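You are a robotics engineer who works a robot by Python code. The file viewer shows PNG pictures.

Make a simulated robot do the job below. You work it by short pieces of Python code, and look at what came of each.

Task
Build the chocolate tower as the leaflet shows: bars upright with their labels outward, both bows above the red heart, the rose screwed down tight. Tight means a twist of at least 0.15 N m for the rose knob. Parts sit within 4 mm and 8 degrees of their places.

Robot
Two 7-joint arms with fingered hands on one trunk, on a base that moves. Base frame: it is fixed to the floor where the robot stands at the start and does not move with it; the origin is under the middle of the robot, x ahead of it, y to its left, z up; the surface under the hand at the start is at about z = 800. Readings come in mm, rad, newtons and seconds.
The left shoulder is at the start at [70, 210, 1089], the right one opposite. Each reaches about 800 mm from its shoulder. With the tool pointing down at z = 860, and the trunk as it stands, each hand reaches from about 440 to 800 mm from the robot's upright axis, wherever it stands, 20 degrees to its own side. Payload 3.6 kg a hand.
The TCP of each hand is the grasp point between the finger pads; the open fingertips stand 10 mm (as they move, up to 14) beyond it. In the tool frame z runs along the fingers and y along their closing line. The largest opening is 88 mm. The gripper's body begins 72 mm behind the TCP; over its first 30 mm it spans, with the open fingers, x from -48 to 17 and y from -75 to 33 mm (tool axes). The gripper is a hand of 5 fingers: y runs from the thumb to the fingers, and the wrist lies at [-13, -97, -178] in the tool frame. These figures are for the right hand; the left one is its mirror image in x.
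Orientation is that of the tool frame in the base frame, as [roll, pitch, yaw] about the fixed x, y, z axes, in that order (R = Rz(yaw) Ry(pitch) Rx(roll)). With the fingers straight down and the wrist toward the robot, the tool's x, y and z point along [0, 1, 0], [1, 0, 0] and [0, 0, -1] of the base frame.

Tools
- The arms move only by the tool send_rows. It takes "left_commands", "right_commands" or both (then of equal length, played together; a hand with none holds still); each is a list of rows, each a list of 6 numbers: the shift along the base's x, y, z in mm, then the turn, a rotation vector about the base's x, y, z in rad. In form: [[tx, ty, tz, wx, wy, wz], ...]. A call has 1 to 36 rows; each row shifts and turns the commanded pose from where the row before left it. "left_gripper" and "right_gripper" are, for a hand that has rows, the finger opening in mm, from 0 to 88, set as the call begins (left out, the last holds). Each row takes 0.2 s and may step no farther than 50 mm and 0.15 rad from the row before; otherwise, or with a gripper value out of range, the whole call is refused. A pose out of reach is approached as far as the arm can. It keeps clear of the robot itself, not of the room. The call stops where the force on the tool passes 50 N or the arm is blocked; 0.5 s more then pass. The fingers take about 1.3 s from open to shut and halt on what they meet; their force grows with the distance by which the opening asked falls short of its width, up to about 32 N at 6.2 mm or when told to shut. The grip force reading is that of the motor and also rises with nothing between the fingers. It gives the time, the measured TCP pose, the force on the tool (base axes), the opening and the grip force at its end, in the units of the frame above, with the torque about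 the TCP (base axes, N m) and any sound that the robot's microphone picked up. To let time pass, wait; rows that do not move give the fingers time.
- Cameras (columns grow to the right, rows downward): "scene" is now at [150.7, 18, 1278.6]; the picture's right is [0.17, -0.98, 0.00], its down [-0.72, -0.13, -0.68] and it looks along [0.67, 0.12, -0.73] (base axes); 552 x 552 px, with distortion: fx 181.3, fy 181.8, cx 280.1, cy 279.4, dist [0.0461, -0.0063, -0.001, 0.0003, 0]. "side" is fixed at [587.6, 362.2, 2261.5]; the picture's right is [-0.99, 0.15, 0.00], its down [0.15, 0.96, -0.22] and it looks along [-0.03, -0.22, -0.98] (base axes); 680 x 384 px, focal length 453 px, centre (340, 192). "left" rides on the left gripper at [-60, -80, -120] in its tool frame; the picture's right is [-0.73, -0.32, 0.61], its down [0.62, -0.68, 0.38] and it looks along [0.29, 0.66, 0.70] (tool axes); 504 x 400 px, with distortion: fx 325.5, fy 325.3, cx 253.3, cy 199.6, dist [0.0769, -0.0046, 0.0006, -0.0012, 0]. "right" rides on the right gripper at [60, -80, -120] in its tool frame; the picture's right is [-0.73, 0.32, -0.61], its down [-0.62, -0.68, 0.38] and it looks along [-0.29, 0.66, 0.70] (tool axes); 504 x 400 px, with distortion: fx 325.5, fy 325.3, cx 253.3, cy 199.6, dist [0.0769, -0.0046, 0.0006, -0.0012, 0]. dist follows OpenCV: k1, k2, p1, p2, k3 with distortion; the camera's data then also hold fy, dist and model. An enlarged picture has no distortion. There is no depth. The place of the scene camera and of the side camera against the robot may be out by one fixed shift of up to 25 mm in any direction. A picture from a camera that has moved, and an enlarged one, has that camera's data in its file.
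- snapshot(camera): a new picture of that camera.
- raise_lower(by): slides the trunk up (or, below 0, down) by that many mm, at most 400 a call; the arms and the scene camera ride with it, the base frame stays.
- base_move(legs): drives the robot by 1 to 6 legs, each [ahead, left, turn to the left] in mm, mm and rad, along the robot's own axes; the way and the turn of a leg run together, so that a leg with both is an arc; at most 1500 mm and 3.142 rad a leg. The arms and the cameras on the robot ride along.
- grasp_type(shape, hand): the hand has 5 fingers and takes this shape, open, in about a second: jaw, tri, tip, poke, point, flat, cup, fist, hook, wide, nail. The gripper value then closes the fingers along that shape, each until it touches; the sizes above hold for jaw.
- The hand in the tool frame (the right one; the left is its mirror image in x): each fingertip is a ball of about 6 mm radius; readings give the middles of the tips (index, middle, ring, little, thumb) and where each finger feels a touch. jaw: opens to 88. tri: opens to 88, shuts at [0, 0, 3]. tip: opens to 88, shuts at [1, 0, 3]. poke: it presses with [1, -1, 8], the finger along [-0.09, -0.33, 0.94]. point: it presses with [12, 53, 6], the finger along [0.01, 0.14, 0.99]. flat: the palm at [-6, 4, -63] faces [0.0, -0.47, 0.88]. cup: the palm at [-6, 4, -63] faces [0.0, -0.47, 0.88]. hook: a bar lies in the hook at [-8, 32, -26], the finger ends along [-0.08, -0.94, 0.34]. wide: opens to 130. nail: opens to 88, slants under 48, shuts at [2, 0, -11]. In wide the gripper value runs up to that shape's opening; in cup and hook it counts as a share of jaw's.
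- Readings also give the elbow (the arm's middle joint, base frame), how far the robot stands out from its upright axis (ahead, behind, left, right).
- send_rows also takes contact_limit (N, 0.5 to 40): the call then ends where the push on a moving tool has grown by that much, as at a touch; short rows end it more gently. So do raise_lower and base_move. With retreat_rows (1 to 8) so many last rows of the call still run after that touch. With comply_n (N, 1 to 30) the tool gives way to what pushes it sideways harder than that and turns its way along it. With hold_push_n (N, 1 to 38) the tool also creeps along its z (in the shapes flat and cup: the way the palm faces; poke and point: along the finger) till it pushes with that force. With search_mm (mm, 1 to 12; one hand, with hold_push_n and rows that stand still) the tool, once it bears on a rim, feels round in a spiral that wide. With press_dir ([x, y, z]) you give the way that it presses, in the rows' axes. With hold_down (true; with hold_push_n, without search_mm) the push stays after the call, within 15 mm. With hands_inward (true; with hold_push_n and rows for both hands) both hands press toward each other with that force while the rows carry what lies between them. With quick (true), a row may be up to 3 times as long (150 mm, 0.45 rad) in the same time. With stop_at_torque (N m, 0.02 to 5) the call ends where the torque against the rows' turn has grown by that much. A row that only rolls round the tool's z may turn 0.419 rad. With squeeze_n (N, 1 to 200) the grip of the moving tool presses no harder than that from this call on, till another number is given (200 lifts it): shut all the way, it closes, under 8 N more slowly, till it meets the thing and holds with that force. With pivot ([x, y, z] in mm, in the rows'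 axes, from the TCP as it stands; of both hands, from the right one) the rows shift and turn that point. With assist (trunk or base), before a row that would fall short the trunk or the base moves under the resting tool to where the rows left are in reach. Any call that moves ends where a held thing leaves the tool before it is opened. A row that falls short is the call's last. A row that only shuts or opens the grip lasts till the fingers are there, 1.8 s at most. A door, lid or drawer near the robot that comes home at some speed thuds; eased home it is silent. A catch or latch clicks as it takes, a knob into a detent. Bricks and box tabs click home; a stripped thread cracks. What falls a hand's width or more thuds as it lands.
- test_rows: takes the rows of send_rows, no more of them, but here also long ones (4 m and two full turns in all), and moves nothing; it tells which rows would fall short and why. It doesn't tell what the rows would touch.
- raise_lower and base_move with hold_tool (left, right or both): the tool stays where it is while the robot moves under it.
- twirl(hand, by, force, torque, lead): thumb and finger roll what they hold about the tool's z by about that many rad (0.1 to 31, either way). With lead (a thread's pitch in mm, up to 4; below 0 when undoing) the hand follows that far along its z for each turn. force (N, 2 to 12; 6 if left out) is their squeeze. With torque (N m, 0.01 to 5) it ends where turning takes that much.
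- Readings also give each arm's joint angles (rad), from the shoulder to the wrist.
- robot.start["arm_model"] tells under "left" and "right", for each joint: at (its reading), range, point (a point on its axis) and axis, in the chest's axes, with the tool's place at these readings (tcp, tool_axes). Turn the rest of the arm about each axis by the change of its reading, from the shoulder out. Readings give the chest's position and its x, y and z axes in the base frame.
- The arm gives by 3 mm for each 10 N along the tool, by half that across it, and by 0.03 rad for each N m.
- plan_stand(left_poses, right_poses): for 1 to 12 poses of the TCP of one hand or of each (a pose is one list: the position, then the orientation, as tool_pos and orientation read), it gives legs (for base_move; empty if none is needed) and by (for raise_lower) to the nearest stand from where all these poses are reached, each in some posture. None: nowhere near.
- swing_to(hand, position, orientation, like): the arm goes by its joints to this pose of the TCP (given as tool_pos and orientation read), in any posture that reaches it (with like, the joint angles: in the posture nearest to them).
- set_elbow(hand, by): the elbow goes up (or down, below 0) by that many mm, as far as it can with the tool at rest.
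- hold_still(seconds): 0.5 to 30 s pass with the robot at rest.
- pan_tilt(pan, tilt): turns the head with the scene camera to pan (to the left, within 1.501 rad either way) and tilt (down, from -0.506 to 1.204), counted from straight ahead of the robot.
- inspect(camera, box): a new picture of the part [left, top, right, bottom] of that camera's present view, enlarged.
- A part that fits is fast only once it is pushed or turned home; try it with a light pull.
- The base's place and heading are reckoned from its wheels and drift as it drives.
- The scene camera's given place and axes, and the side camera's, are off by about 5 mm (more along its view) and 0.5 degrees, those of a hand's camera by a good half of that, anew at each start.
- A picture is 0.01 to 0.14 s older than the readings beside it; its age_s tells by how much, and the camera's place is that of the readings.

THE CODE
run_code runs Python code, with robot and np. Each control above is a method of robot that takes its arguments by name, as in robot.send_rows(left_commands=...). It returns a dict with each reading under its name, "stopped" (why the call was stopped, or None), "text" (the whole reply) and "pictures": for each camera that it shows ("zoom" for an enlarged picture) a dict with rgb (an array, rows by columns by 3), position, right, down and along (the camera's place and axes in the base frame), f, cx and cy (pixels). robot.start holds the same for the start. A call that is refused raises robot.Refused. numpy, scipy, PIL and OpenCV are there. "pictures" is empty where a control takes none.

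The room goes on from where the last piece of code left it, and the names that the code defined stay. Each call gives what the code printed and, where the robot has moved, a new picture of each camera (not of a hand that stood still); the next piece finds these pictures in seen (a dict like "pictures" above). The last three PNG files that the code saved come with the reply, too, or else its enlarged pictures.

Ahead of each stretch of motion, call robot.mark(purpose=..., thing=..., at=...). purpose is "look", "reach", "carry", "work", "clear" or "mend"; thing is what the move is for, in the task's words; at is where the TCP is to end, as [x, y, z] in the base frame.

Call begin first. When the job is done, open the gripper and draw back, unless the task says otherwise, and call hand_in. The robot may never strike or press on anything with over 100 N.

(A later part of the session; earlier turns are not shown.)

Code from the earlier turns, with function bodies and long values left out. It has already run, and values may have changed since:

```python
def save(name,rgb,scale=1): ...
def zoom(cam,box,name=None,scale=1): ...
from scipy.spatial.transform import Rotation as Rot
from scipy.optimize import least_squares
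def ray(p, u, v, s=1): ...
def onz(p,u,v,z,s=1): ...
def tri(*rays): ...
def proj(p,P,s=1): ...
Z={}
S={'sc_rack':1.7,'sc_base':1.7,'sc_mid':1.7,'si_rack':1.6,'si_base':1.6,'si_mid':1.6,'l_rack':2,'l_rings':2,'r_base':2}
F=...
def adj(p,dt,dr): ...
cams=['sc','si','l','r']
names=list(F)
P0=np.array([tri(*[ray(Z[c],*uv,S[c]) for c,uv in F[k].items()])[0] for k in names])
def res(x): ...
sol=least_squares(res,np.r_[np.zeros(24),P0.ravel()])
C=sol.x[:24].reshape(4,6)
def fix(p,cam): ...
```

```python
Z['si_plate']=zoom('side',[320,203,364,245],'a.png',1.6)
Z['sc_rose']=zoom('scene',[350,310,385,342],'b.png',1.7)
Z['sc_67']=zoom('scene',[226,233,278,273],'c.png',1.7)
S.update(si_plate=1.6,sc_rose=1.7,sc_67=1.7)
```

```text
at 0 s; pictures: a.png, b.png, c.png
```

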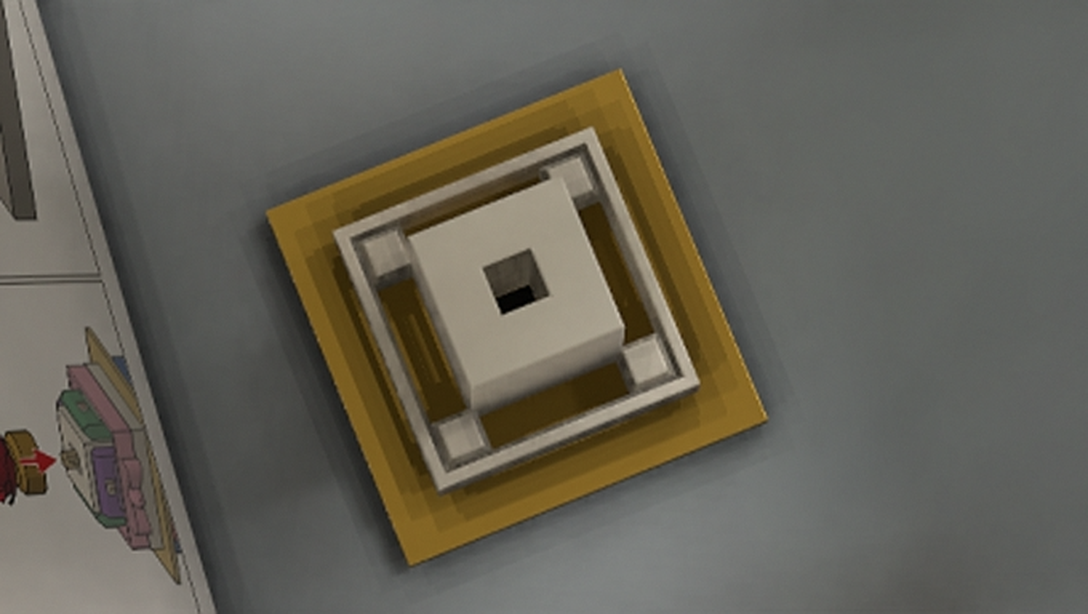

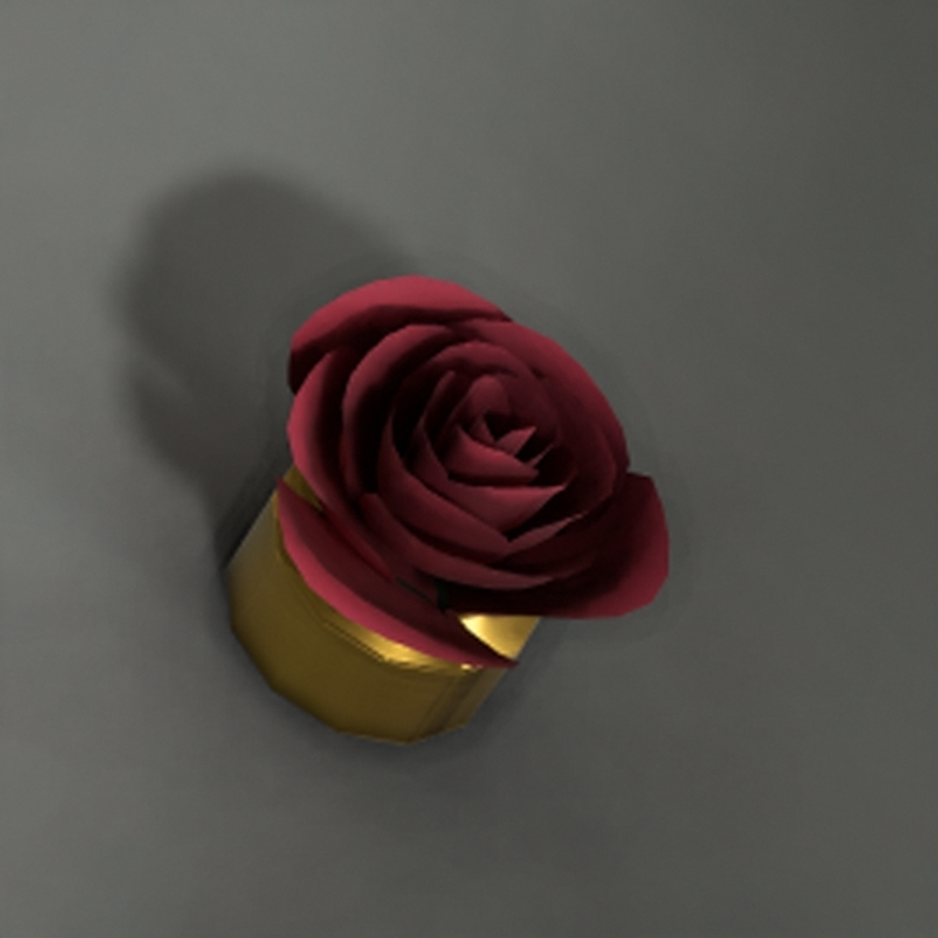

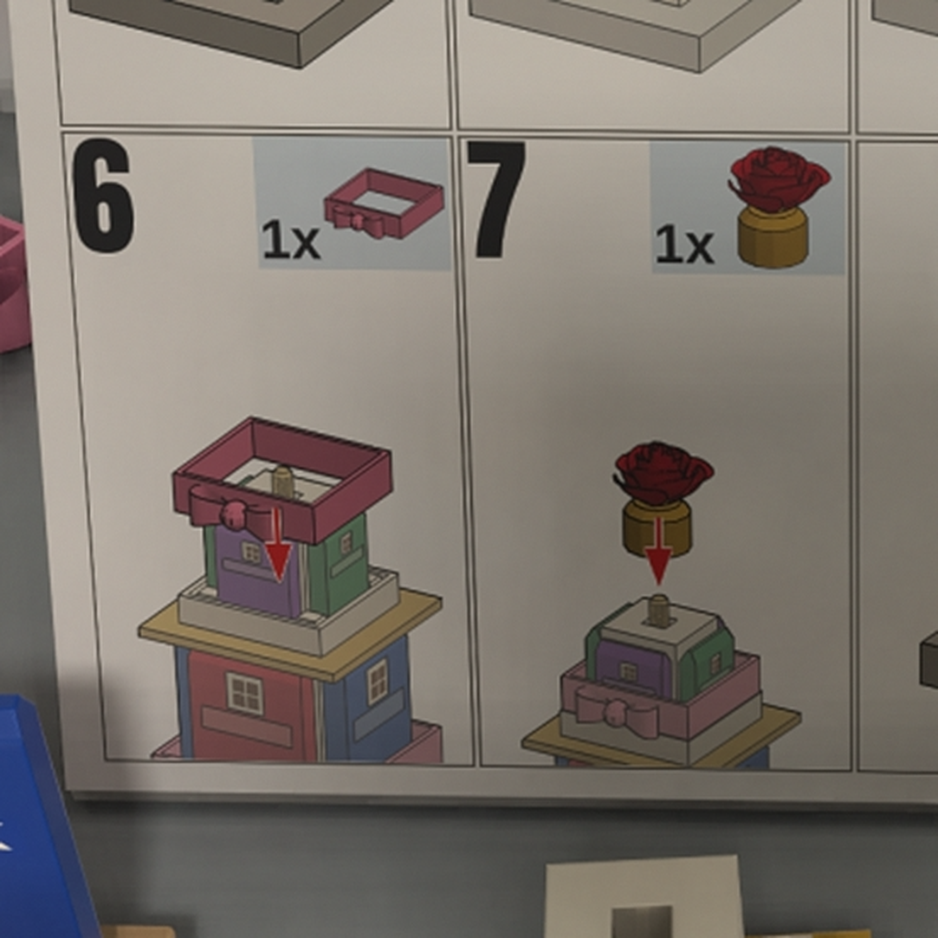

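```python
Z['sc_bars']=zoom('scene',[188,256,240,308],'a.png',1.7)
Z['si_bars']=zoom('side',[333,240,385,285],'b.png',1.6)
Z['sc_bars2']=zoom('scene',[145,256,197,308],'c.png',1.7)
S.update(sc_bars=1.7,si_bars=1.6,sc_bars2=1.7)
```

```text
at 0 s; pictures: a.png, b.png, c.png
```

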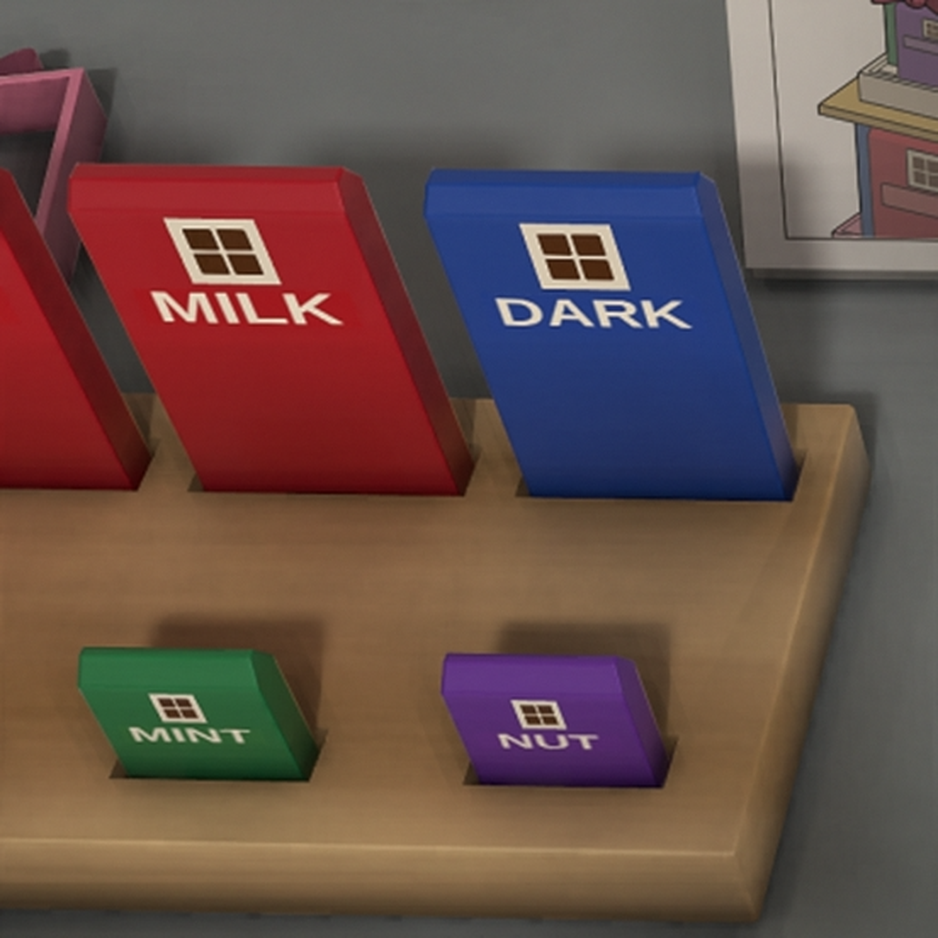

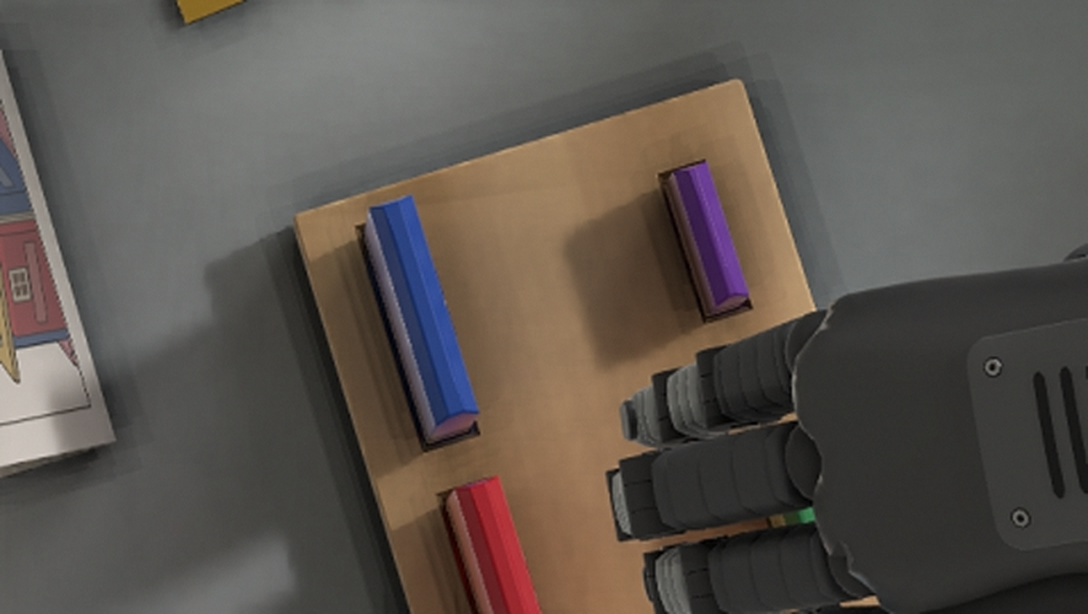

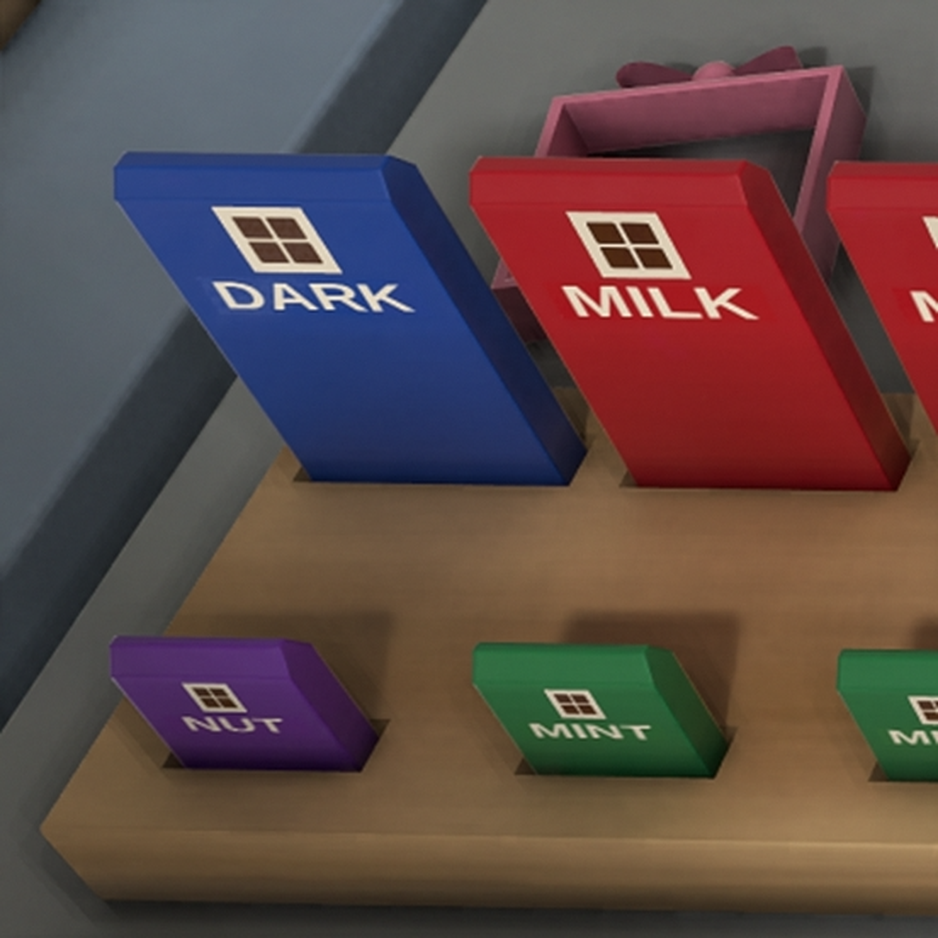

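```python
F.update({
'gold_NL':{'si_plate':(767,419),'sc_plate':(209,748)},
'gold_NR':{'si_plate':(621,69),'sc_plate':(738,720)},
'gold_FR':{'si_plate':(267,212),'sc_plate':(716,338)},
'gold_FL':{'si_plate':(410,565),'sc_plate':(231,362)},
't2_NL':{'si_plate':(699,381),'sc_plate':(276,634)},
't2_NR':{'si_plate':(592,127),'sc_plate':(659,616)},
't2_FR':{'si_plate':(333,232),'sc_plate':(648,342)},
't2_FL':{'si_plate':(439,488),'sc_plate':(289,361)},
'c2_NL':{'si_plate':(623,324),'sc_plate':(337,425)},
'c2_NR':{'si_plate':(562,175),'sc_plate':(566,413)},
'c2_FR':{'si_plate':(409,237),'sc_plate':(561,251)},
'c2_FL':{'si_plate':(470,386),'sc_plate':(342,263)},
'h_NL':{'si_plate':(550,295),'sc_plate':(416,362)},
'h_NR':{'si_plate':(531,248),'sc_plate':(486,358)},
'h_FR':{'si_plate':(483,266),'sc_plate':(485,309)},
'B4_chL':{'l_bar':(229,498),'sc_bars':(425,211),'si_bars':(478,412)},
'B4_chR':{'l_bar':(634,134),'sc_bars':(702,215),'si_bars':(411,197)},
'B4_rgL':{'l_bar':(197,455),'sc_bars':(427,183),'si_bars':(462,413)},
'B4_rgR':{'l_bar':(581,103),'sc_bars':(697,186),'si_bars':(397,200)},
'B4_bkL':{'l_bar':(165,427),'sc_bars':(432,170),'si_bars':(446,418)},
'B4_bkR':{'l_bar':(551,72),'sc_bars':(700,172),'si_bars':(381,205)},
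'B4_slL':{'l_bar':(443,698),'sc_bars':(515,496),'si_bars':(480,434)},
'B4_slR':{'l_bar':(836,352),'sc_bars':(793,501)},
'B4_icTL':{'l_bar':(369,382),'sc_bars':(519,224)},
'B4_icBR':{'l_bar':(544,315),'sc_bars':(628,289)},
'P4_chL':{'l_small':(306,556),'sc_bars':(442,692),'si_bars':(747,294)},
'P4_chR':{'l_small':(644,279),'sc_bars':(620,695),'si_bars':(706,162)},
'P4_rgL':{'l_small':(271,503),'sc_bars':(444,664),'si_bars':(731,294)},
'P4_slL':{'l_small':(363,638),'sc_bars':(463,784),'si_bars':(751,307)},
'P4_slR':{'l_small':(732,338),'sc_bars':(664,788)},
'P4_slBR':{'l_small':(597,222),'sc_bars':(678,737),'si_bars':(658,174)},
})
names=list(F)
P0=np.array([tri(*[ray(Z[c],*uv,S[c]) for c,uv in F[k].items()])[0] for k in names])
sol=least_squares(res,np.r_[C.ravel(),P0.ravel()])
C=sol.x[:24].reshape(4,6);print(C, sol.cost)
PT=dict(zip(names,sol.x[24:].reshape(-1,3)))
th=np.radians(8.4);U=np.array([np.cos(th),np.sin(th),0]);W=np.array([-np.sin(th),np.cos(th),0])
for k,p in PT.items():print(k,p,' uw',np.array([p@U,p@W]))
```

```text
[[ 5.4 -2.8 16.9  3.9 -5.2 -5.4]
 [-0.7 -0.1 -0.7  0.3 -0.2 -0.8]
 [-0.4 -0.5  0.5 -0.   0.6  0.1]
 [ 0.4  0.6 -0.8  0.   0.2  1.4]] 21.229585378398422
ringB_nearR [714.4 390.4 822.9]  uw [763.8 281.9]
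ringB_nearL [744.7 467.5 822.9]  uw [805.  353.7]
ringB_farL [821.3 436.9 822.9]  uw [876.3 312.2]
ringB_farR [790.1 361.2 822.8]  uw [834.4 241.9]
ringS_farR [642.5 452.2 818.9]  uw [701.6 353.5]
ringS_farL [622.  509.4 819. ]  uw [689.8 413.1]
ringS_nearR [585.6 432.6 819.1]  uw [642.5 342.4]
ringS_nearL [566.  488.8 818.8]  uw [631.3 400.9]
tray_FL [ 771.  -264.1  852.6]  uw [ 724.1 -373.9]
tray_BL [ 852.4 -250.9  852.5]  uw [ 806.6 -372.8]
tray_FR [ 782.2 -345.6  852.7]  uw [ 723.3 -456.2]
trayb_FL [ 770.2 -263.6  827.6]  uw [ 723.5 -373.3]
core_FL [ 788.5 -276.5  922.5]  uw [ 739.6 -388.7]
core_FR [ 795.1 -328.1  922.4]  uw [ 738.6 -440.7]
core_BL [ 838.7 -268.1  922.4]  uw [ 790.6 -387.8]
rodtip [ 817.2 -297.8  986.4]  uw [ 764.9 -414. ]
slab_FL [ 739.4 -240.7  809.3]  uw [ 696.3 -346.2]
leaf_L [615.8 291.  808.9]  uw [651.7 197.9]
leaf_R [ 675.3 -120.5  809.1]  uw [ 650.4 -217.9]
rack_BR [567.3 247.4 825. ]  uw [597.3 161.9]
gold_NL [502.5 177.9 808.1]  uw [523.1 102.6]
gold_NR [522.1  95.4 808.1]  uw [530.4  18.1]
gold_FR [604.8 115.1 808. ]  uw [615.1  25.5]
gold_FL [585.  197.7 808.1]  uw [607.6 110.1]
t2_NL [516.6 169.1 821.8]  uw [535.8  91.8]
t2_NR [531.  109.7 821. ]  uw [541.3  30.9]
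t2_FR [590.9 123.9 820. ]  uw [602.6  36.2]
t2_FL [576.2 183.5 820.2]  uw [596.9  97.3]
c2_NL [532.3 159.4 856.5]  uw [549.9  80. ]
c2_NR [540.4 125.2 856.5]  uw [552.9  44.9]
c2_FR [574.8 133.5 856.7]  uw [588.2  48.1]
c2_FL [566.6 167.6 856.6]  uw [585.   83.1]
h_NL [546.9 150.7 856.9]  uw [563.   69.2]
h_NR [549.4 140.  857. ]  uw [563.9  58.2]
h_FR [560.  142.4 856.9]  uw [574.8  59.1]
B4_chL [535.2 301.2 898.8]  uw [573.5 219.8]
B4_chR [542.2 252.9 898.7]  uw [573.4 171. ]
B4_rgL [538.7 301.1 902.4]  uw [576.9 219.2]
B4_rgR [545.6 254.2 902.6]  uw [576.9 171.7]
B4_bkL [542.4 301.8 902.3]  uw [580.7 219.3]
B4_bkR [549.2 254.6 902.9]  uw [580.5 171.7]
B4_slL [532.8 303.1 826.2]  uw [571.3 222. ]
B4_slR [540.5 250.2 826. ]  uw [571.3 168.6]
B4_icTL [537.3 285.  896.6]  uw [573.2 203.4]
B4_icBR [539.4 269.4 881.1]  uw [572.9 187.7]
P4_chL [469.  282.9 849.7]  uw [505.3 211.3]
P4_chR [473.3 251.9 850.2]  uw [505.  180.1]
P4_rgL [472.5 282.6 853.3]  uw [508.7 210.5]
P4_slL [466.6 284.6 826.2]  uw [503.2 213.4]
P4_slR [471.7 249.3 826.1]  uw [503.  177.7]
P4_slBR [483.  251.  826.1]  uw [514.5 177.8]
at 0 s; pictures: none, as the robot has not moved
```

```python
sc0=fix(robot.start['pictures']['scene'],'scene'); si0=fix(robot.start['pictures']['side'],'side')
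def uw(p): return np.array([p@U,p@W,p[2]])
for n,uv in dict(fl=(111,347),fm=(300,355),fr=(550,363)).items(): print('table',n,uw(onz(sc0,*uv,805)))
for n,uv in dict(fl=(442,325),bl=(268,381),b=(205,150),f=(380,140)).items(): print('table side',n,uw(onz(si0,*uv,805)))
for n,(u1,u2) in dict(leafTL=((222,183),(268,284)),leafTR=((349,183),(231,139))).items():
    P,e=tri(ray(sc0,*u1),ray(si0,*u2));print(n,uw(P),e)
print('rose',tri(ray(fix(Z['sc_rose'],'scene'),495,432,1.7),ray(fix(Z['si_mid'],'side'),600,72,1.6)))
print('roseknob',onz(fix(Z['sc_rose'],'scene'),355,625,805,1.7))
print('blue deco',tri(ray(fix(Z['sc_mid'],'scene'),422,440,1.7),ray(fix(Z['si_mid'],'side'),572,283,1.6)))
print('grey deco',tri(ray(fix(Z['sc_mid'],'scene'),780,266,1.7),ray(fix(Z['si_mid'],'side'),327,72,1.6)))
AM=robot.start['arm_model']
def rodr(a,t):
    K=np.array([[0,-a[2],a[1]],[a[2],0,-a[0]],[-a[1],a[0],0]]);return np.eye(3)+np.sin(t)*K+(1-np.cos(t))*K@K
ARM={}
for h in AM:
    m=AM[h];ax=np.array(m['axis']);ax/=np.linalg.norm(ax,axis=1)[:,None]
    ARM[h]=dict(at=np.array(m['at']),lo=np.array(m['range'])[:,0],hi=np.array(m['range'])[:,1],pt=np.array(m['point']),ax=ax,tcp=np.array(m['tcp']),R=np.array(m['tool_axes']).T)
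def fk(h,q):
    A=ARM[h];R=np.eye(3);t=np.zeros(3);pts=[];axs=[]
    for i in range(7):
        pts.append(R@A['pt'][i]+t);axs.append(R@A['ax'][i])
        Ri=rodr(A['ax'][i],q[i]-A['at'][i]);ti=A['pt'][i]-Ri@A['pt'][i]
        t=R@ti+t;R=R@Ri
    return R@A['tcp']+t,R@A['R'],np.array(pts),np.array(axs)
for h in ARM:
    p,R,pts,axs=fk(h,robot.start[h+'_joint angles']);print(h,p+robot.start['chest position'],robot.start[h+'_tool_pos']);
    print(np.linalg.norm(pts[3]-pts[1]),np.linalg.norm(pts[5]-pts[3]),R.T@(pts[5]-p),R.T@(pts[6]-p),R.T@axs[6]*100)
    p,R,pts,axs=fk(h,np.zeros(7));print(p,pts,axs,R)
a=zoom('scene',[60,100,190,220],'a.png',1.6)
b=zoom('scene',[355,90,490,235],'b.png',1.6)
c=zoom('side',[290,30,410,120],'c.png',1.6)
```

```text
table fl [357.9 451.8 805. ]
table fm [342.3 -54.9 805. ]
table fr [ 346.4 -665.3  805. ]
table side fl [360.6 455.8 805. ]
table side bl [916.6 453.6 805. ]
table side b [ 928.1 -311.9  805. ]
table side f [ 354.9 -171.6  805. ]
leafTL [ 803.   197.2 1067.3] [3.1, 3.1]
leafTR [ 798.3 -215.8 1069.7] [0.3, 0.3]
rose (array([ 443. , -177.2,  847.5]), [0.1, 0.1])
roseknob [ 444.  -177.3  805. ]
blue deco (array([492.7,  -5.4, 866.8]), [1.3, 1.3])
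grey deco (array([ 653. , -200.3,  866.8]), [1.4, 1.4])
left [ 464.5  323.2 1164.2] [467.5, 323.2, 1161.6]
308.1354245653011 292.5783654710629 [  12.6  -96.9 -177.8] [  12.5  -63.8 -133.8] [  0.  -60.2 -79.9]
[  39.8  197.4 -797.8] [[  67.3  141.7    0.4]
 [  67.3  209.6    0.5]
 [  67.5  209.7  -91.6]
 [  97.3  209.8 -306.2]
 [  68.4  209.8 -399.4]
 [  68.9  209.9 -597.4]
 [  69.1  209.9 -652.4]] [[ 0. -1. -0.]
 [ 1.  0.  0.]
 [-0. -0.  1.]
 [ 0. -1. -0.]
 [-0. -0.  1.]
 [ 0. -1. -0.]
 [-0. -0.  1.]] [[-0.   0.8 -0.6]
 [ 1.   0.   0. ]
 [ 0.  -0.6 -0.8]]
right [ 549.2 -138.  1128.2] [551.1, -137.3, 1125.3]
308.1480819122053 292.734234097584 [ -12.6  -96.9 -177.8] [ -12.6  -63.8 -133.8] [ 0.  60.2 79.9]
[  39.4 -197.9 -798.2] [[  67.3 -143.1    0.2]
 [  67.3 -211.     0.1]
 [  67.5 -210.9  -91.9]
 [  97.1 -210.8 -306.6]
 [  68.1 -210.8 -399.9]
 [  68.6 -210.6 -597.9]
 [  68.7 -210.5 -652.9]] [[ 0. -1. -0.]
 [-1.  0. -0.]
 [ 0.  0. -1.]
 [ 0. -1. -0.]
 [ 0.  0. -1.]
 [ 0. -1. -0.]
 [ 0.  0. -1.]] [[-0.   0.8 -0.6]
 [ 1.   0.   0. ]
 [ 0.  -0.6 -0.8]]
at 0 s; pictures: a.png, b.png, c.png
```

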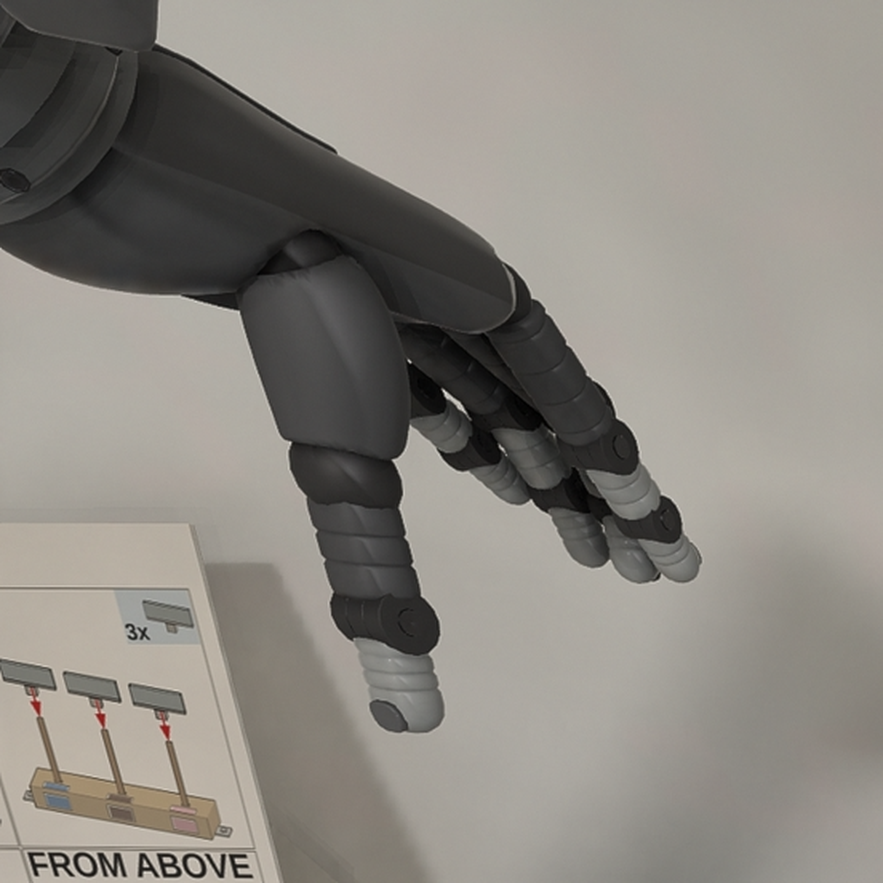

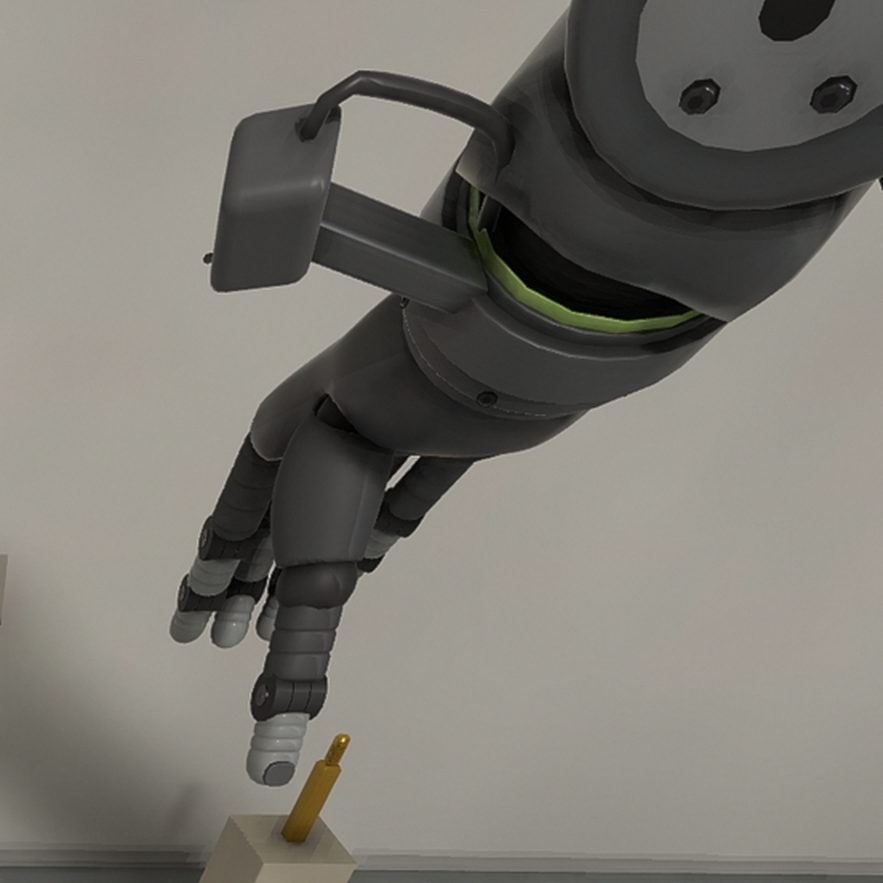

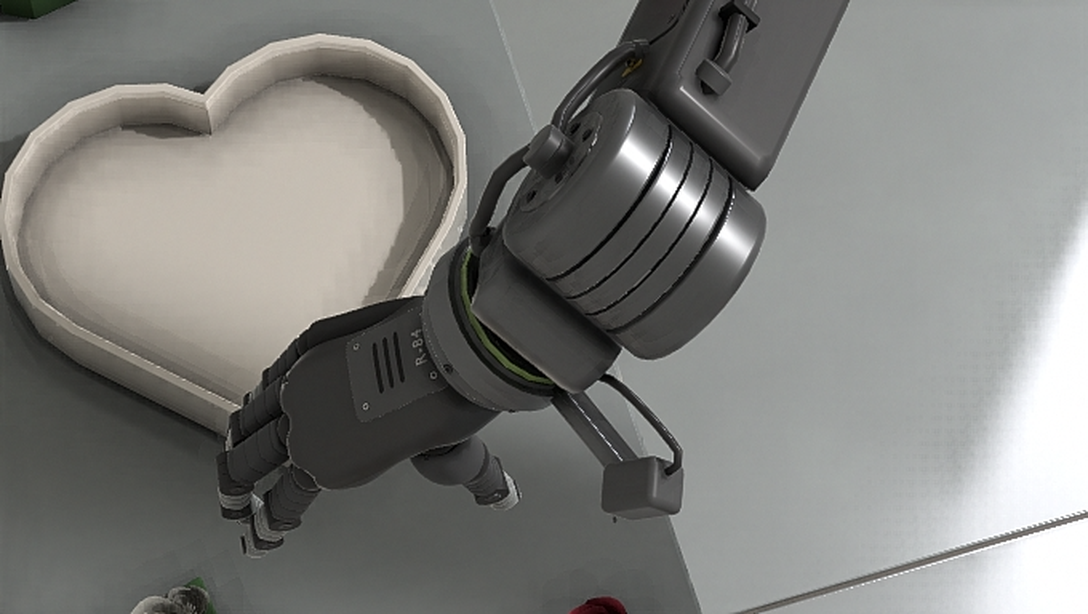

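```python
def Rz(a): return np.array([[np.cos(a),-np.sin(a),0],[np.sin(a),np.cos(a),0],[0,0,1]])
R0=np.array([[0,1,0],[1,0,0],[0,0,-1.]]).T
RT0={h:fk(h,np.zeros(7))[1] for h in ARM}
PH=np.linspace(-np.pi,np.pi,120,endpoint=False)
e0=np.array([30,0,-306.6]);f0=np.array([-28.7,0,-291.2])
Q4=np.linspace(0.2,2.513,300);D4=np.array([np.linalg.norm(e0+rodr([0,-1,0],q)@f0) for q in Q4])
def ik_all(h,p,R,PH=PH):
    # p,R in the chest frame -> q for each swivel, margin, elbow
    sg=1 if h=='left' else -1
    Sx=np.array([67.3,210.3*sg,0.3]);Wc=p+R@np.array([12.6*sg,-96.9,-177.8])
    v=Wc-Sx;d=np.linalg.norm(v)
    if d>D4[0] or d<D4[-1]: return None
    q4=np.interp(-d,-D4,Q4);R4=rodr([0,-1,0],q4);v0=e0+R4@f0
    Ra=Rot.align_vectors([v/d],[v0/np.linalg.norm(v0)])[0]
    Rs=(Rot.from_rotvec(PH[:,None]*v/d)*Ra)
    M=Rs.as_matrix()
    q2=np.arcsin(np.clip(-M[:,1,2],-1,1));q1=-np.arctan2(M[:,0,2],M[:,2,2]);q3=np.arctan2(M[:,1,0],M[:,1,1])
    Mw=np.einsum('nji,jk->nik',M@R4,R@RT0[h].T)
    b=np.arccos(np.clip(Mw[:,2,2],-1,1));a_=np.arctan2(Mw[:,1,2],Mw[:,0,2]);c_=np.arctan2(Mw[:,2,1],-Mw[:,2,0])
    wr=lambda x:(x+np.pi)%(2*np.pi)-np.pi
    out=[]
    for s in (0,1):
        q5,q6,q7=(a_,-b,c_) if s==0 else (wr(a_+np.pi),b,wr(c_+np.pi))
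        out.append(np.stack([q1,q2*sg,q3*sg,np.full_like(q1,q4),q5*sg,q6,q7*sg],1))
    q=np.concatenate(out);el=np.concatenate([M@e0+Sx]*2)
    mg=np.minimum(q-ARM[h]['lo'],ARM[h]['hi']-q).min(1)
    return q,mg,el,d,Wc
for h in ARM:
    p,R,_,_=fk(h,robot.start[h+'_joint angles']);q,mg,el,d,_=ik_all(h,p,R)
    i=np.argmin(np.abs(q-robot.start[h+'_joint angles']).sum(1));print(np.round(q[i],2).tolist(),robot.start[h+'_joint angles'])
def toolR(psi,tilt=0,pitch=0):
    # table frame; psi deg yaw; tilt about the closing line; pitch about tool x
    return Rz(np.radians(psi))@R0@Rot.from_euler('yx',[tilt,pitch],degrees=True).as_matrix()
def marg(h,st,p,R):
    u,w,hd,dz=st;Rb=Rz(np.radians(hd))
    r=ik_all(h,Rb.T@(np.array(p,float)-[u,w,1089.8+dz]),Rb.T@R)
    if r is None: return -9
    q,mg,el,d,_=r;sg=1 if h=='left' else -1
    ok=(el[:,1]*sg>190)|(el[:,0]>260)
    mg=np.where(ok&(q[:,5]<0),mg,-5)
    return min(mg.max(),(596-d)/100)
def rng(h,st,p):
    ps=np.arange(-180,181,10);ok=[a for a in ps if marg(h,st,p,toolR(a))>0.0]
    return (int(min(ok)),int(max(ok))) if ok else None
for st in [(170,-250,0,0),(170,-250,0,100),(170,-250,0,200),(170,-200,-30,100),(200,-300,-20,100),(150,-150,-45,100)]:
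    print(st,[rng('left',st,p) for p in [(578,387,894),(578,195,894),(509,387,846),(765,-414,915),(765,-414,1000),(820,298,815)]],[rng('right',st,p) for p in [(578,195,894),(765,-414,915),(765,-414,1000)]])
```

```text
[2.77, 1.14, -2.19, 1.84, 1.76, -1.41, 0.62] [2.745, 1.145, -2.164, 1.841, 1.747, -1.414, 0.618]
[2.19, 0.68, -1.71, 1.68, 1.53, -1.41, 1.01] [2.189, 0.674, -1.716, 1.682, 1.529, -1.412, 1.016]
(170, -250, 0, 0) [(-40, 150), (-180, 180), (-180, 180), (-80, 10), (-70, 10), (20, 60)] [None, (-80, 100), (-70, 90)]
(170, -250, 0, 100) [(-40, 160), (-180, 180), (-180, 180), (-70, 10), (-80, 10), None] [None, (-90, 110), (-80, 110)]
(170, -250, 0, 200) [(-30, 140), (-180, 180), (-30, 160), (-50, -10), (-70, 10), None] [None, (-90, 100), (-90, 110)]
(170, -200, -30, 100) [(-180, 180), (-180, 180), (-180, 180), (-130, 50), (-130, 40), (-20, 100)] [None, (-50, 40), (-60, 50)]
(200, -300, -20, 100) [(-20, 160), (-180, 180), (-180, 180), (-140, 60), (-140, 60), (20, 70)] [None, (-60, 90), (-60, 90)]
(150, -150, -45, 100) [(-180, 180), (-180, 180), (-180, 180), (-130, 60), (-130, 40), (-20, 110)] [None, None, None]
at 0 s; pictures: none, as the robot has not moved
```

```python
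for uv in [(470,385),(500,440),(545,505)]: print('skirting',uw(onz(sc0,*uv,0)))
for uv in [(212,395),(465,405),(200,365)]: print('legs',uw(onz(sc0,*uv,0)))
for uv in [(265,430),(330,455),(228,470)]: print('base front',onz(sc0,*uv,300),onz(sc0,*uv,200))
print(tri(ray(sc0,283,433),ray(si0,402,192)))
TC=np.array([765,-414.5])
def poses(t):
    return dict(
    pB2=((578,323,894),toolR(90)),back=((796,-414.5,913),toolR(-90)),backH=((796,-414.5,985),toolR(-90)),
    pB1=((578,387,894),toolR(90)),left=((765,-383.5,913),toolR(0)),leftH=((765,-383.5,985),toolR(0)),
    pB3=((578,259,894),toolR(-90,t)),pB3H=((578,259,930),toolR(-90,t)),front=((734,-414.5,913),toolR(-90,t)),
    pB4=((578,195,894),toolR(-90,t)),right=((765,-445.5,913),toolR(0,t)),rightH=((765,-445.5,985),toolR(0,t)),
    pG3=((509,259,846),toolR(-90,t)),pP4=((509,195,846),toolR(-90,t)),sright=((765,-437,1005),toolR(0,t)),
    ring=((820,297.5,815),toolR(-29.5)),sring=((666,377.5,813),toolR(101)),sringP=((765,-414.5,1005),toolR(-90)))
print((toolR(-90,20)@[0,0,-1]*100))
import itertools
for t in (0,15,25):
    Ps=poses(t);best=[]
    for st in itertools.product([150,200,250],[-250,-200,-150,-100],[-50,-35,-20,-5],[50,125,200]):
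        m={}
        for k,v in Ps.items():
            m[k]=marg('left',st,*v)
            if m[k]<-0.25 and k!='ring':break
        best.append((min(v for k,v in m.items() if k!='ring'),st,m))
    best.sort(key=lambda x:-x[0])
    print('tilt',t)
    for b_ in best[:5]: print(round(b_[0],2),b_[1],{k:round(float(v),2) for k,v in b_[2].items() if v<0.25})
a=zoom('side',[380,40,640,260],'a.png',1.6)
```

```text
skirting [  505.5 -1159.2     0. ]
skirting [  257.4 -1134.9     0. ]
skirting [   47.8 -1157.9     0. ]
legs [402.2 414.3   0. ]
legs [  400.9 -1061.3     0. ]
legs [570.4 543.9   0. ]
base front [215.7  92.3 300. ] [221.7 100.1 200. ]
base front [ 188.8 -172.2  300. ] [ 192.1 -191.   200. ]
base front [ 85.6 202.8 300. ] [ 78.5 221.7 200. ]
(array([235.3,  -4.1, 326.9]), [27.5, 27.5])
[-34.2  -0.   94. ]
tilt 0
0.24 (250, -100, -35, 200) {'pB3H': 0.24}
0.17 (250, -150, -35, 200) {'left': 0.25, 'leftH': 0.23, 'pB3': 0.17, 'pB3H': 0.17, 'ring': 0.24}
0.14 (250, -100, -35, 125) {'pB2': 0.14, 'leftH': 0.24, 'pB3': 0.23, 'pB3H': 0.19, 'rightH': 0.25, 'sright': 0.24}
0.13 (200, -100, -50, 200) {'leftH': 0.22, 'pB3': 0.13, 'pB3H': 0.13, 'pB4': 0.23, 'pG3': 0.19, 'sright': 0.24, 'ring': 0.12}
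0.12 (250, -150, -35, 125) {'left': 0.22, 'leftH': 0.23, 'pB3': 0.15, 'pB3H': 0.12, 'pB4': 0.24, 'rightH': 0.25, 'sright': 0.25}
tilt 15
0.16 (250, -250, -20, 200) {'pB3': 0.18, 'pB3H': 0.16, 'right': 0.19, 'rightH': 0.2, 'sright': 0.2, 'ring': -9.0}
0.14 (200, -150, -35, 125) {'leftH': 0.25, 'pB3': 0.19, 'pB3H': 0.15, 'right': 0.16, 'rightH': 0.14, 'pG3': 0.19, 'sright': 0.14}
0.12 (200, -150, -35, 200) {'pB3H': 0.24, 'right': 0.12, 'rightH': 0.16, 'sright': 0.16, 'ring': -9.0}
0.12 (250, -150, -35, 125) {'left': 0.22, 'leftH': 0.23, 'pB3': 0.16, 'pB3H': 0.14, 'right': 0.15, 'rightH': 0.12, 'pG3': 0.15, 'sright': 0.12}
0.12 (200, -200, -20, 125) {'pB3': 0.16, 'pB3H': 0.12, 'right': 0.12, 'rightH': 0.12, 'sright': 0.14, 'ring': -0.04}
tilt 25
0.11 (200, -250, -20, 125) {'pB3': 0.17, 'pB3H': 0.15, 'right': 0.12, 'rightH': 0.11, 'pG3': 0.19, 'sright': 0.12, 'ring': -9.0}
0.1 (200, -250, -20, 200) {'pB3': 0.2, 'pB3H': 0.19, 'right': 0.1, 'rightH': 0.12, 'sright': 0.12, 'ring': -9.0, 'sring': 0.22}
0.09 (250, -250, -20, 125) {'pB3': 0.15, 'pB3H': 0.12, 'right': 0.09, 'rightH': 0.1, 'pG3': 0.13, 'sright': 0.12, 'ring': -9.0}
0.09 (250, -250, -20, 200) {'pB3': 0.24, 'pB3H': 0.2, 'right': 0.09, 'rightH': 0.09, 'pG3': 0.21, 'sright': 0.11, 'ring': -9.0}
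0.07 (200, -200, -35, 200) {'pB3': 0.08, 'pB3H': 0.07, 'pB4': 0.23, 'right': 0.11, 'rightH': 0.09, 'pG3': 0.07, 'pP4': 0.19, 'sright': 0.08, 'ring': -9.0}
at 0 s; pictures: a.png
```

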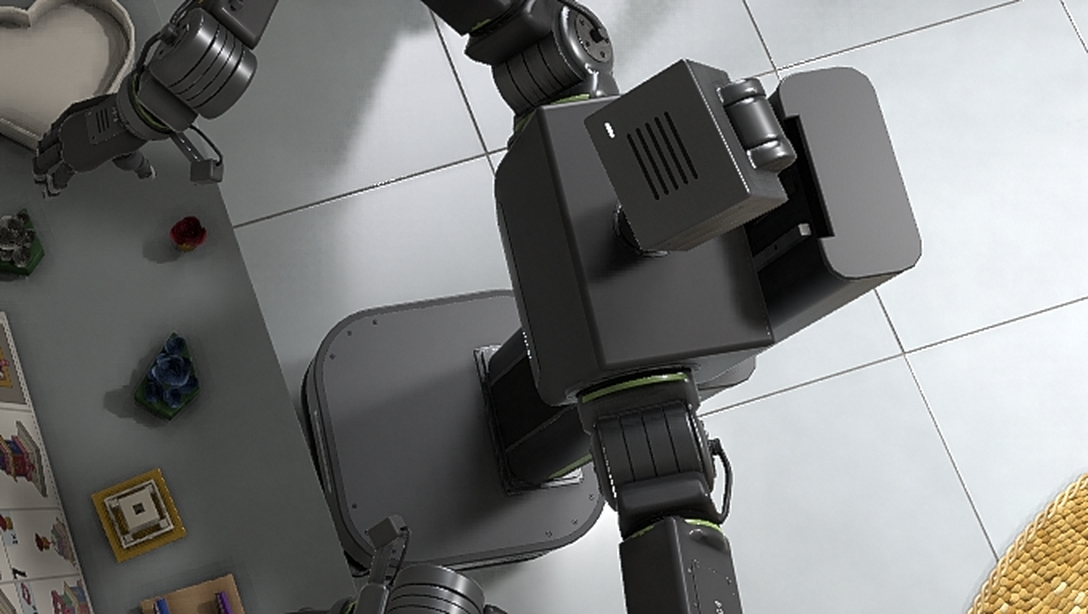

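```python
robot.mark(purpose='reach',thing='red bar',at=[524.6,404.0,894])
r=robot.grasp_type(shape='tip',hand='left');print(r['text'])
a=zoom('scene',[70,100,180,215],'a.png',1.6)
c=zoom('side',[350,215,460,305],'c.png',1.6)
```

```text
clock: 0.9
left_tool_pos: [467.8, 322.8, 1161.8]
left_orientation: [-3.14, 0.0, 1.569]
left_wrist_force: [-0.1, -0.7, -0.2]
left_moment: [-0.02, 0.01, 0.05]
left_gripper_width: 87.6
left_gripper_force: 0.1
left_shape: tip
left_fingertips: [[-1.6, 48.7, 2.3], [6.4, -2.7, -35.5], [21.3, -5.9, -42.6], [31.1, -6.6, -46.9], [0.4, -50.6, 1.3]]
left_joint angles: [2.744, 1.141, -2.164, 1.838, 1.749, -1.414, 0.618]
left_elbow: [145.0, 479.8, 1219.6]
right_tool_pos: [550.7, -137.3, 1125.0]
right_orientation: [-3.141, 0.001, 1.571]
right_wrist_force: [-1.2, -0.7, -0.4]
right_moment: [0.0, 0.03, 0.0]
right_gripper_width: 87.6
right_gripper_force: 0.0
right_shape: jaw
right_fingertips: [[4.1, 48.9, 1.8], [-8.4, 49.9, 2.6], [-22.8, 49.7, -0.4], [-35.8, 48.1, -15.3], [-0.9, -49.5, 0.5]]
right_joint angles: [2.189, 0.674, -1.716, 1.684, 1.529, -1.414, 1.016]
right_elbow: [282.6, -378.6, 1235.4]
trunk travel left (down, up): [-625.0, 315.0]
robot x, y, heading: [0.4, -0.8, -0.0]
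stands out: [615.0, 267.0, 553.0, 447.0]
chest position: [2.6, 1.1, 1089.8]
chest axes: [[1.0, 0.0, -0.0024], [0.0, 1.0, -0.0006], [0.0024, 0.0006, 1.0]]
head pan, tilt: [0.175, 0.822]
at 1 s; pictures: scene, side, a.png, c.png
```

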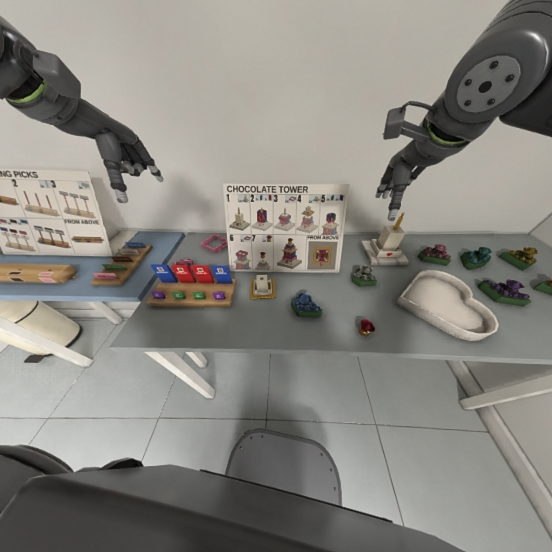

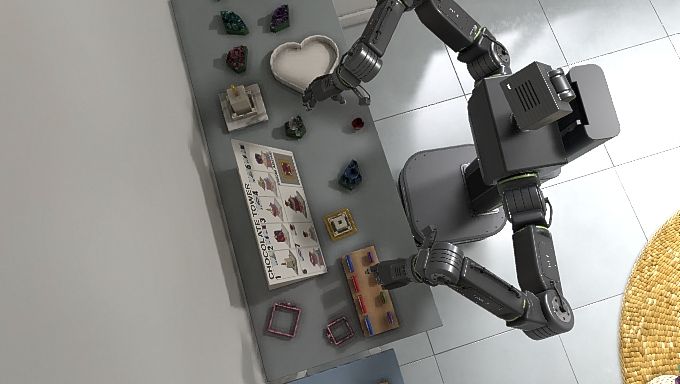

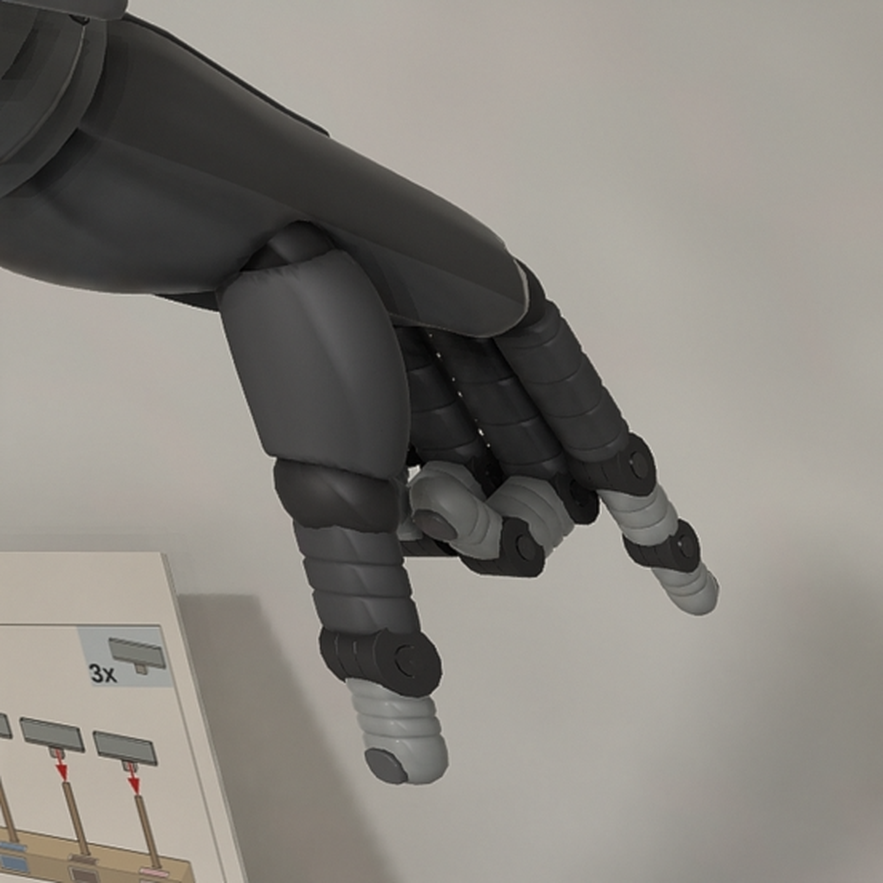

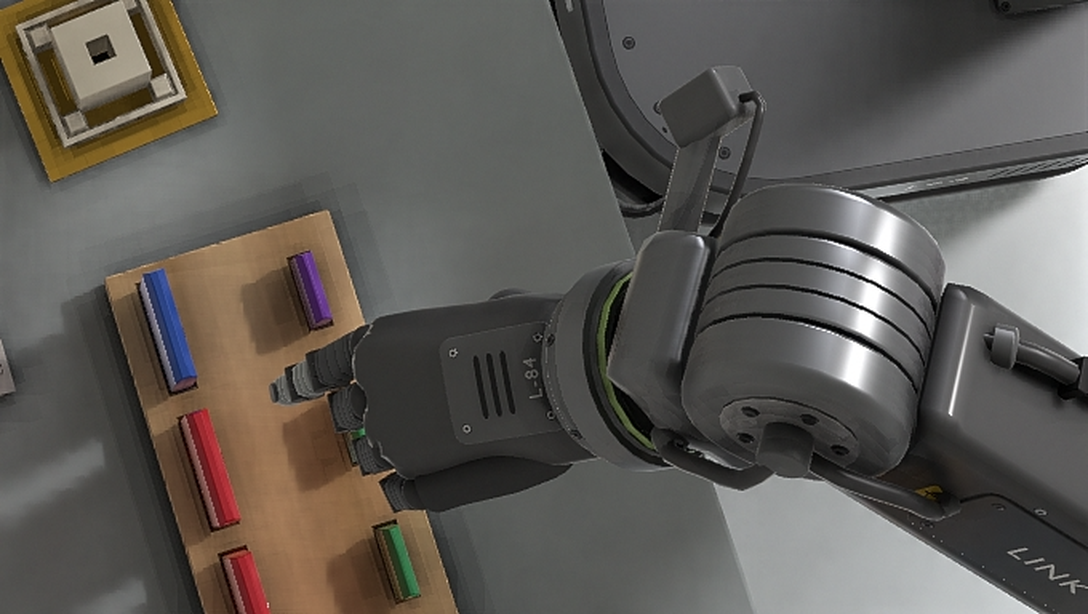

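```python
def poses(t,t2=15,tr=30):
    return dict(
    right=((765,-445.5,913),toolR(0,t)),rightH=((765,-455,960),toolR(0,t)),
    pB3=((578,259,894),toolR(-90,t)),pB3H=((578,259,930),toolR(-90,t)),
    pB2=((578,323,894),toolR(90)),back=((796,-414.5,913),toolR(-90)),backH=((796,-414.5,985),toolR(-90)),
    pB1=((578,387,894),toolR(90)),left=((765,-383.5,913),toolR(0)),leftH=((765,-383.5,985),toolR(0)),
    front=((734,-414.5,913),toolR(-90,t)),
    pB4=((578,195,894),toolR(-90,t)),
    pG3=((509,259,846),toolR(-90,t2)),pP4=((509,195,846),toolR(-90,t2)),sright=((765,-437,1005),toolR(0,t2)),
    ring=((805,272,815),toolR(-29.5,tr)),sring=((666,377.5,813),toolR(101)),sringP=((765,-414.5,1005),toolR(-90)))
for t in (32,):
    Ps=poses(t);best=[]
    for st in itertools.product([200,225,250,275],[-250,-225,-200,-175,-150,-125],[-45,-35,-25,-15],[75,125,175,225]):
        m={}
        for k,v in Ps.items():
            m[k]=marg('left',st,*v)
            if m[k]<-0.05 and k!='ring':break
        best.append((min(v for k,v in m.items()),st,m))
    best.sort(key=lambda x:-x[0])
    print('tilt',t)
    for b_ in best[:12]: print(round(b_[0],2),b_[1],{k:round(float(v),2) for k,v in b_[2].items() if v<0.25})
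```

```text
tilt 32
0.05 (225, -250, -25, 225) {'right': 0.06, 'rightH': 0.05, 'pB3': 0.12, 'pB3H': 0.08, 'pG3': 0.21, 'sright': 0.18, 'sring': 0.23}
0.04 (225, -250, -25, 175) {'right': 0.04, 'rightH': 0.04, 'pB3': 0.09, 'pB3H': 0.04, 'pB4': 0.21, 'pG3': 0.18, 'sright': 0.19}
0.04 (200, -250, -25, 175) {'right': 0.07, 'rightH': 0.04, 'pB3': 0.1, 'pB3H': 0.08, 'pB4': 0.23, 'pG3': 0.19, 'sright': 0.19}
0.04 (200, -225, -35, 225) {'right': 0.07, 'rightH': 0.04, 'pB3': 0.08, 'pB3H': 0.04, 'pB4': 0.14, 'pG3': 0.15, 'sright': 0.18, 'ring': 0.24, 'sring': 0.21}
0.03 (250, -250, -25, 225) {'right': 0.04, 'rightH': 0.03, 'pB3': 0.1, 'pB3H': 0.06, 'leftH': 0.23, 'pB4': 0.23, 'pG3': 0.23, 'sright': 0.18}
0.03 (200, -250, -25, 125) {'right': 0.05, 'rightH': 0.03, 'pB3': 0.06, 'pB3H': 0.03, 'pB4': 0.19, 'pG3': 0.15, 'sright': 0.19}
0.02 (225, -200, -35, 225) {'right': 0.04, 'rightH': 0.02, 'pB3': 0.09, 'pB3H': 0.04, 'leftH': 0.24, 'pB4': 0.15, 'pG3': 0.18, 'sright': 0.16}
0.02 (200, -175, -45, 225) {'right': 0.06, 'rightH': 0.03, 'pB3': 0.07, 'pB3H': 0.02, 'leftH': 0.22, 'pB4': 0.13, 'pG3': 0.1, 'pP4': 0.21, 'sright': 0.14}
0.02 (275, -250, -25, 225) {'right': 0.04, 'rightH': 0.02, 'pB3': 0.07, 'pB3H': 0.03, 'left': 0.22, 'leftH': 0.21, 'pB4': 0.2, 'pG3': 0.2, 'pP4': 0.08, 'sright': 0.18}
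0.02 (250, -250, -25, 175) {'right': 0.03, 'rightH': 0.03, 'pB3': 0.04, 'pB3H': 0.02, 'left': 0.24, 'leftH': 0.25, 'pB4': 0.19, 'pG3': 0.15, 'sright': 0.18}
0.02 (225, -225, -35, 225) {'right': 0.06, 'rightH': 0.04, 'pB3': 0.06, 'pB3H': 0.02, 'leftH': 0.23, 'pB4': 0.12, 'pG3': 0.14, 'sright': 0.15}
0.02 (200, -250, -35, 225) {'right': 0.07, 'rightH': 0.05, 'pB3': 0.06, 'pB3H': 0.02, 'leftH': 0.24, 'pB4': 0.12, 'pG3': 0.11, 'pP4': 0.23, 'sright': 0.17, 'ring': 0.09, 'sring': 0.04}
at 1 s; pictures: none, as the robot has not moved
```

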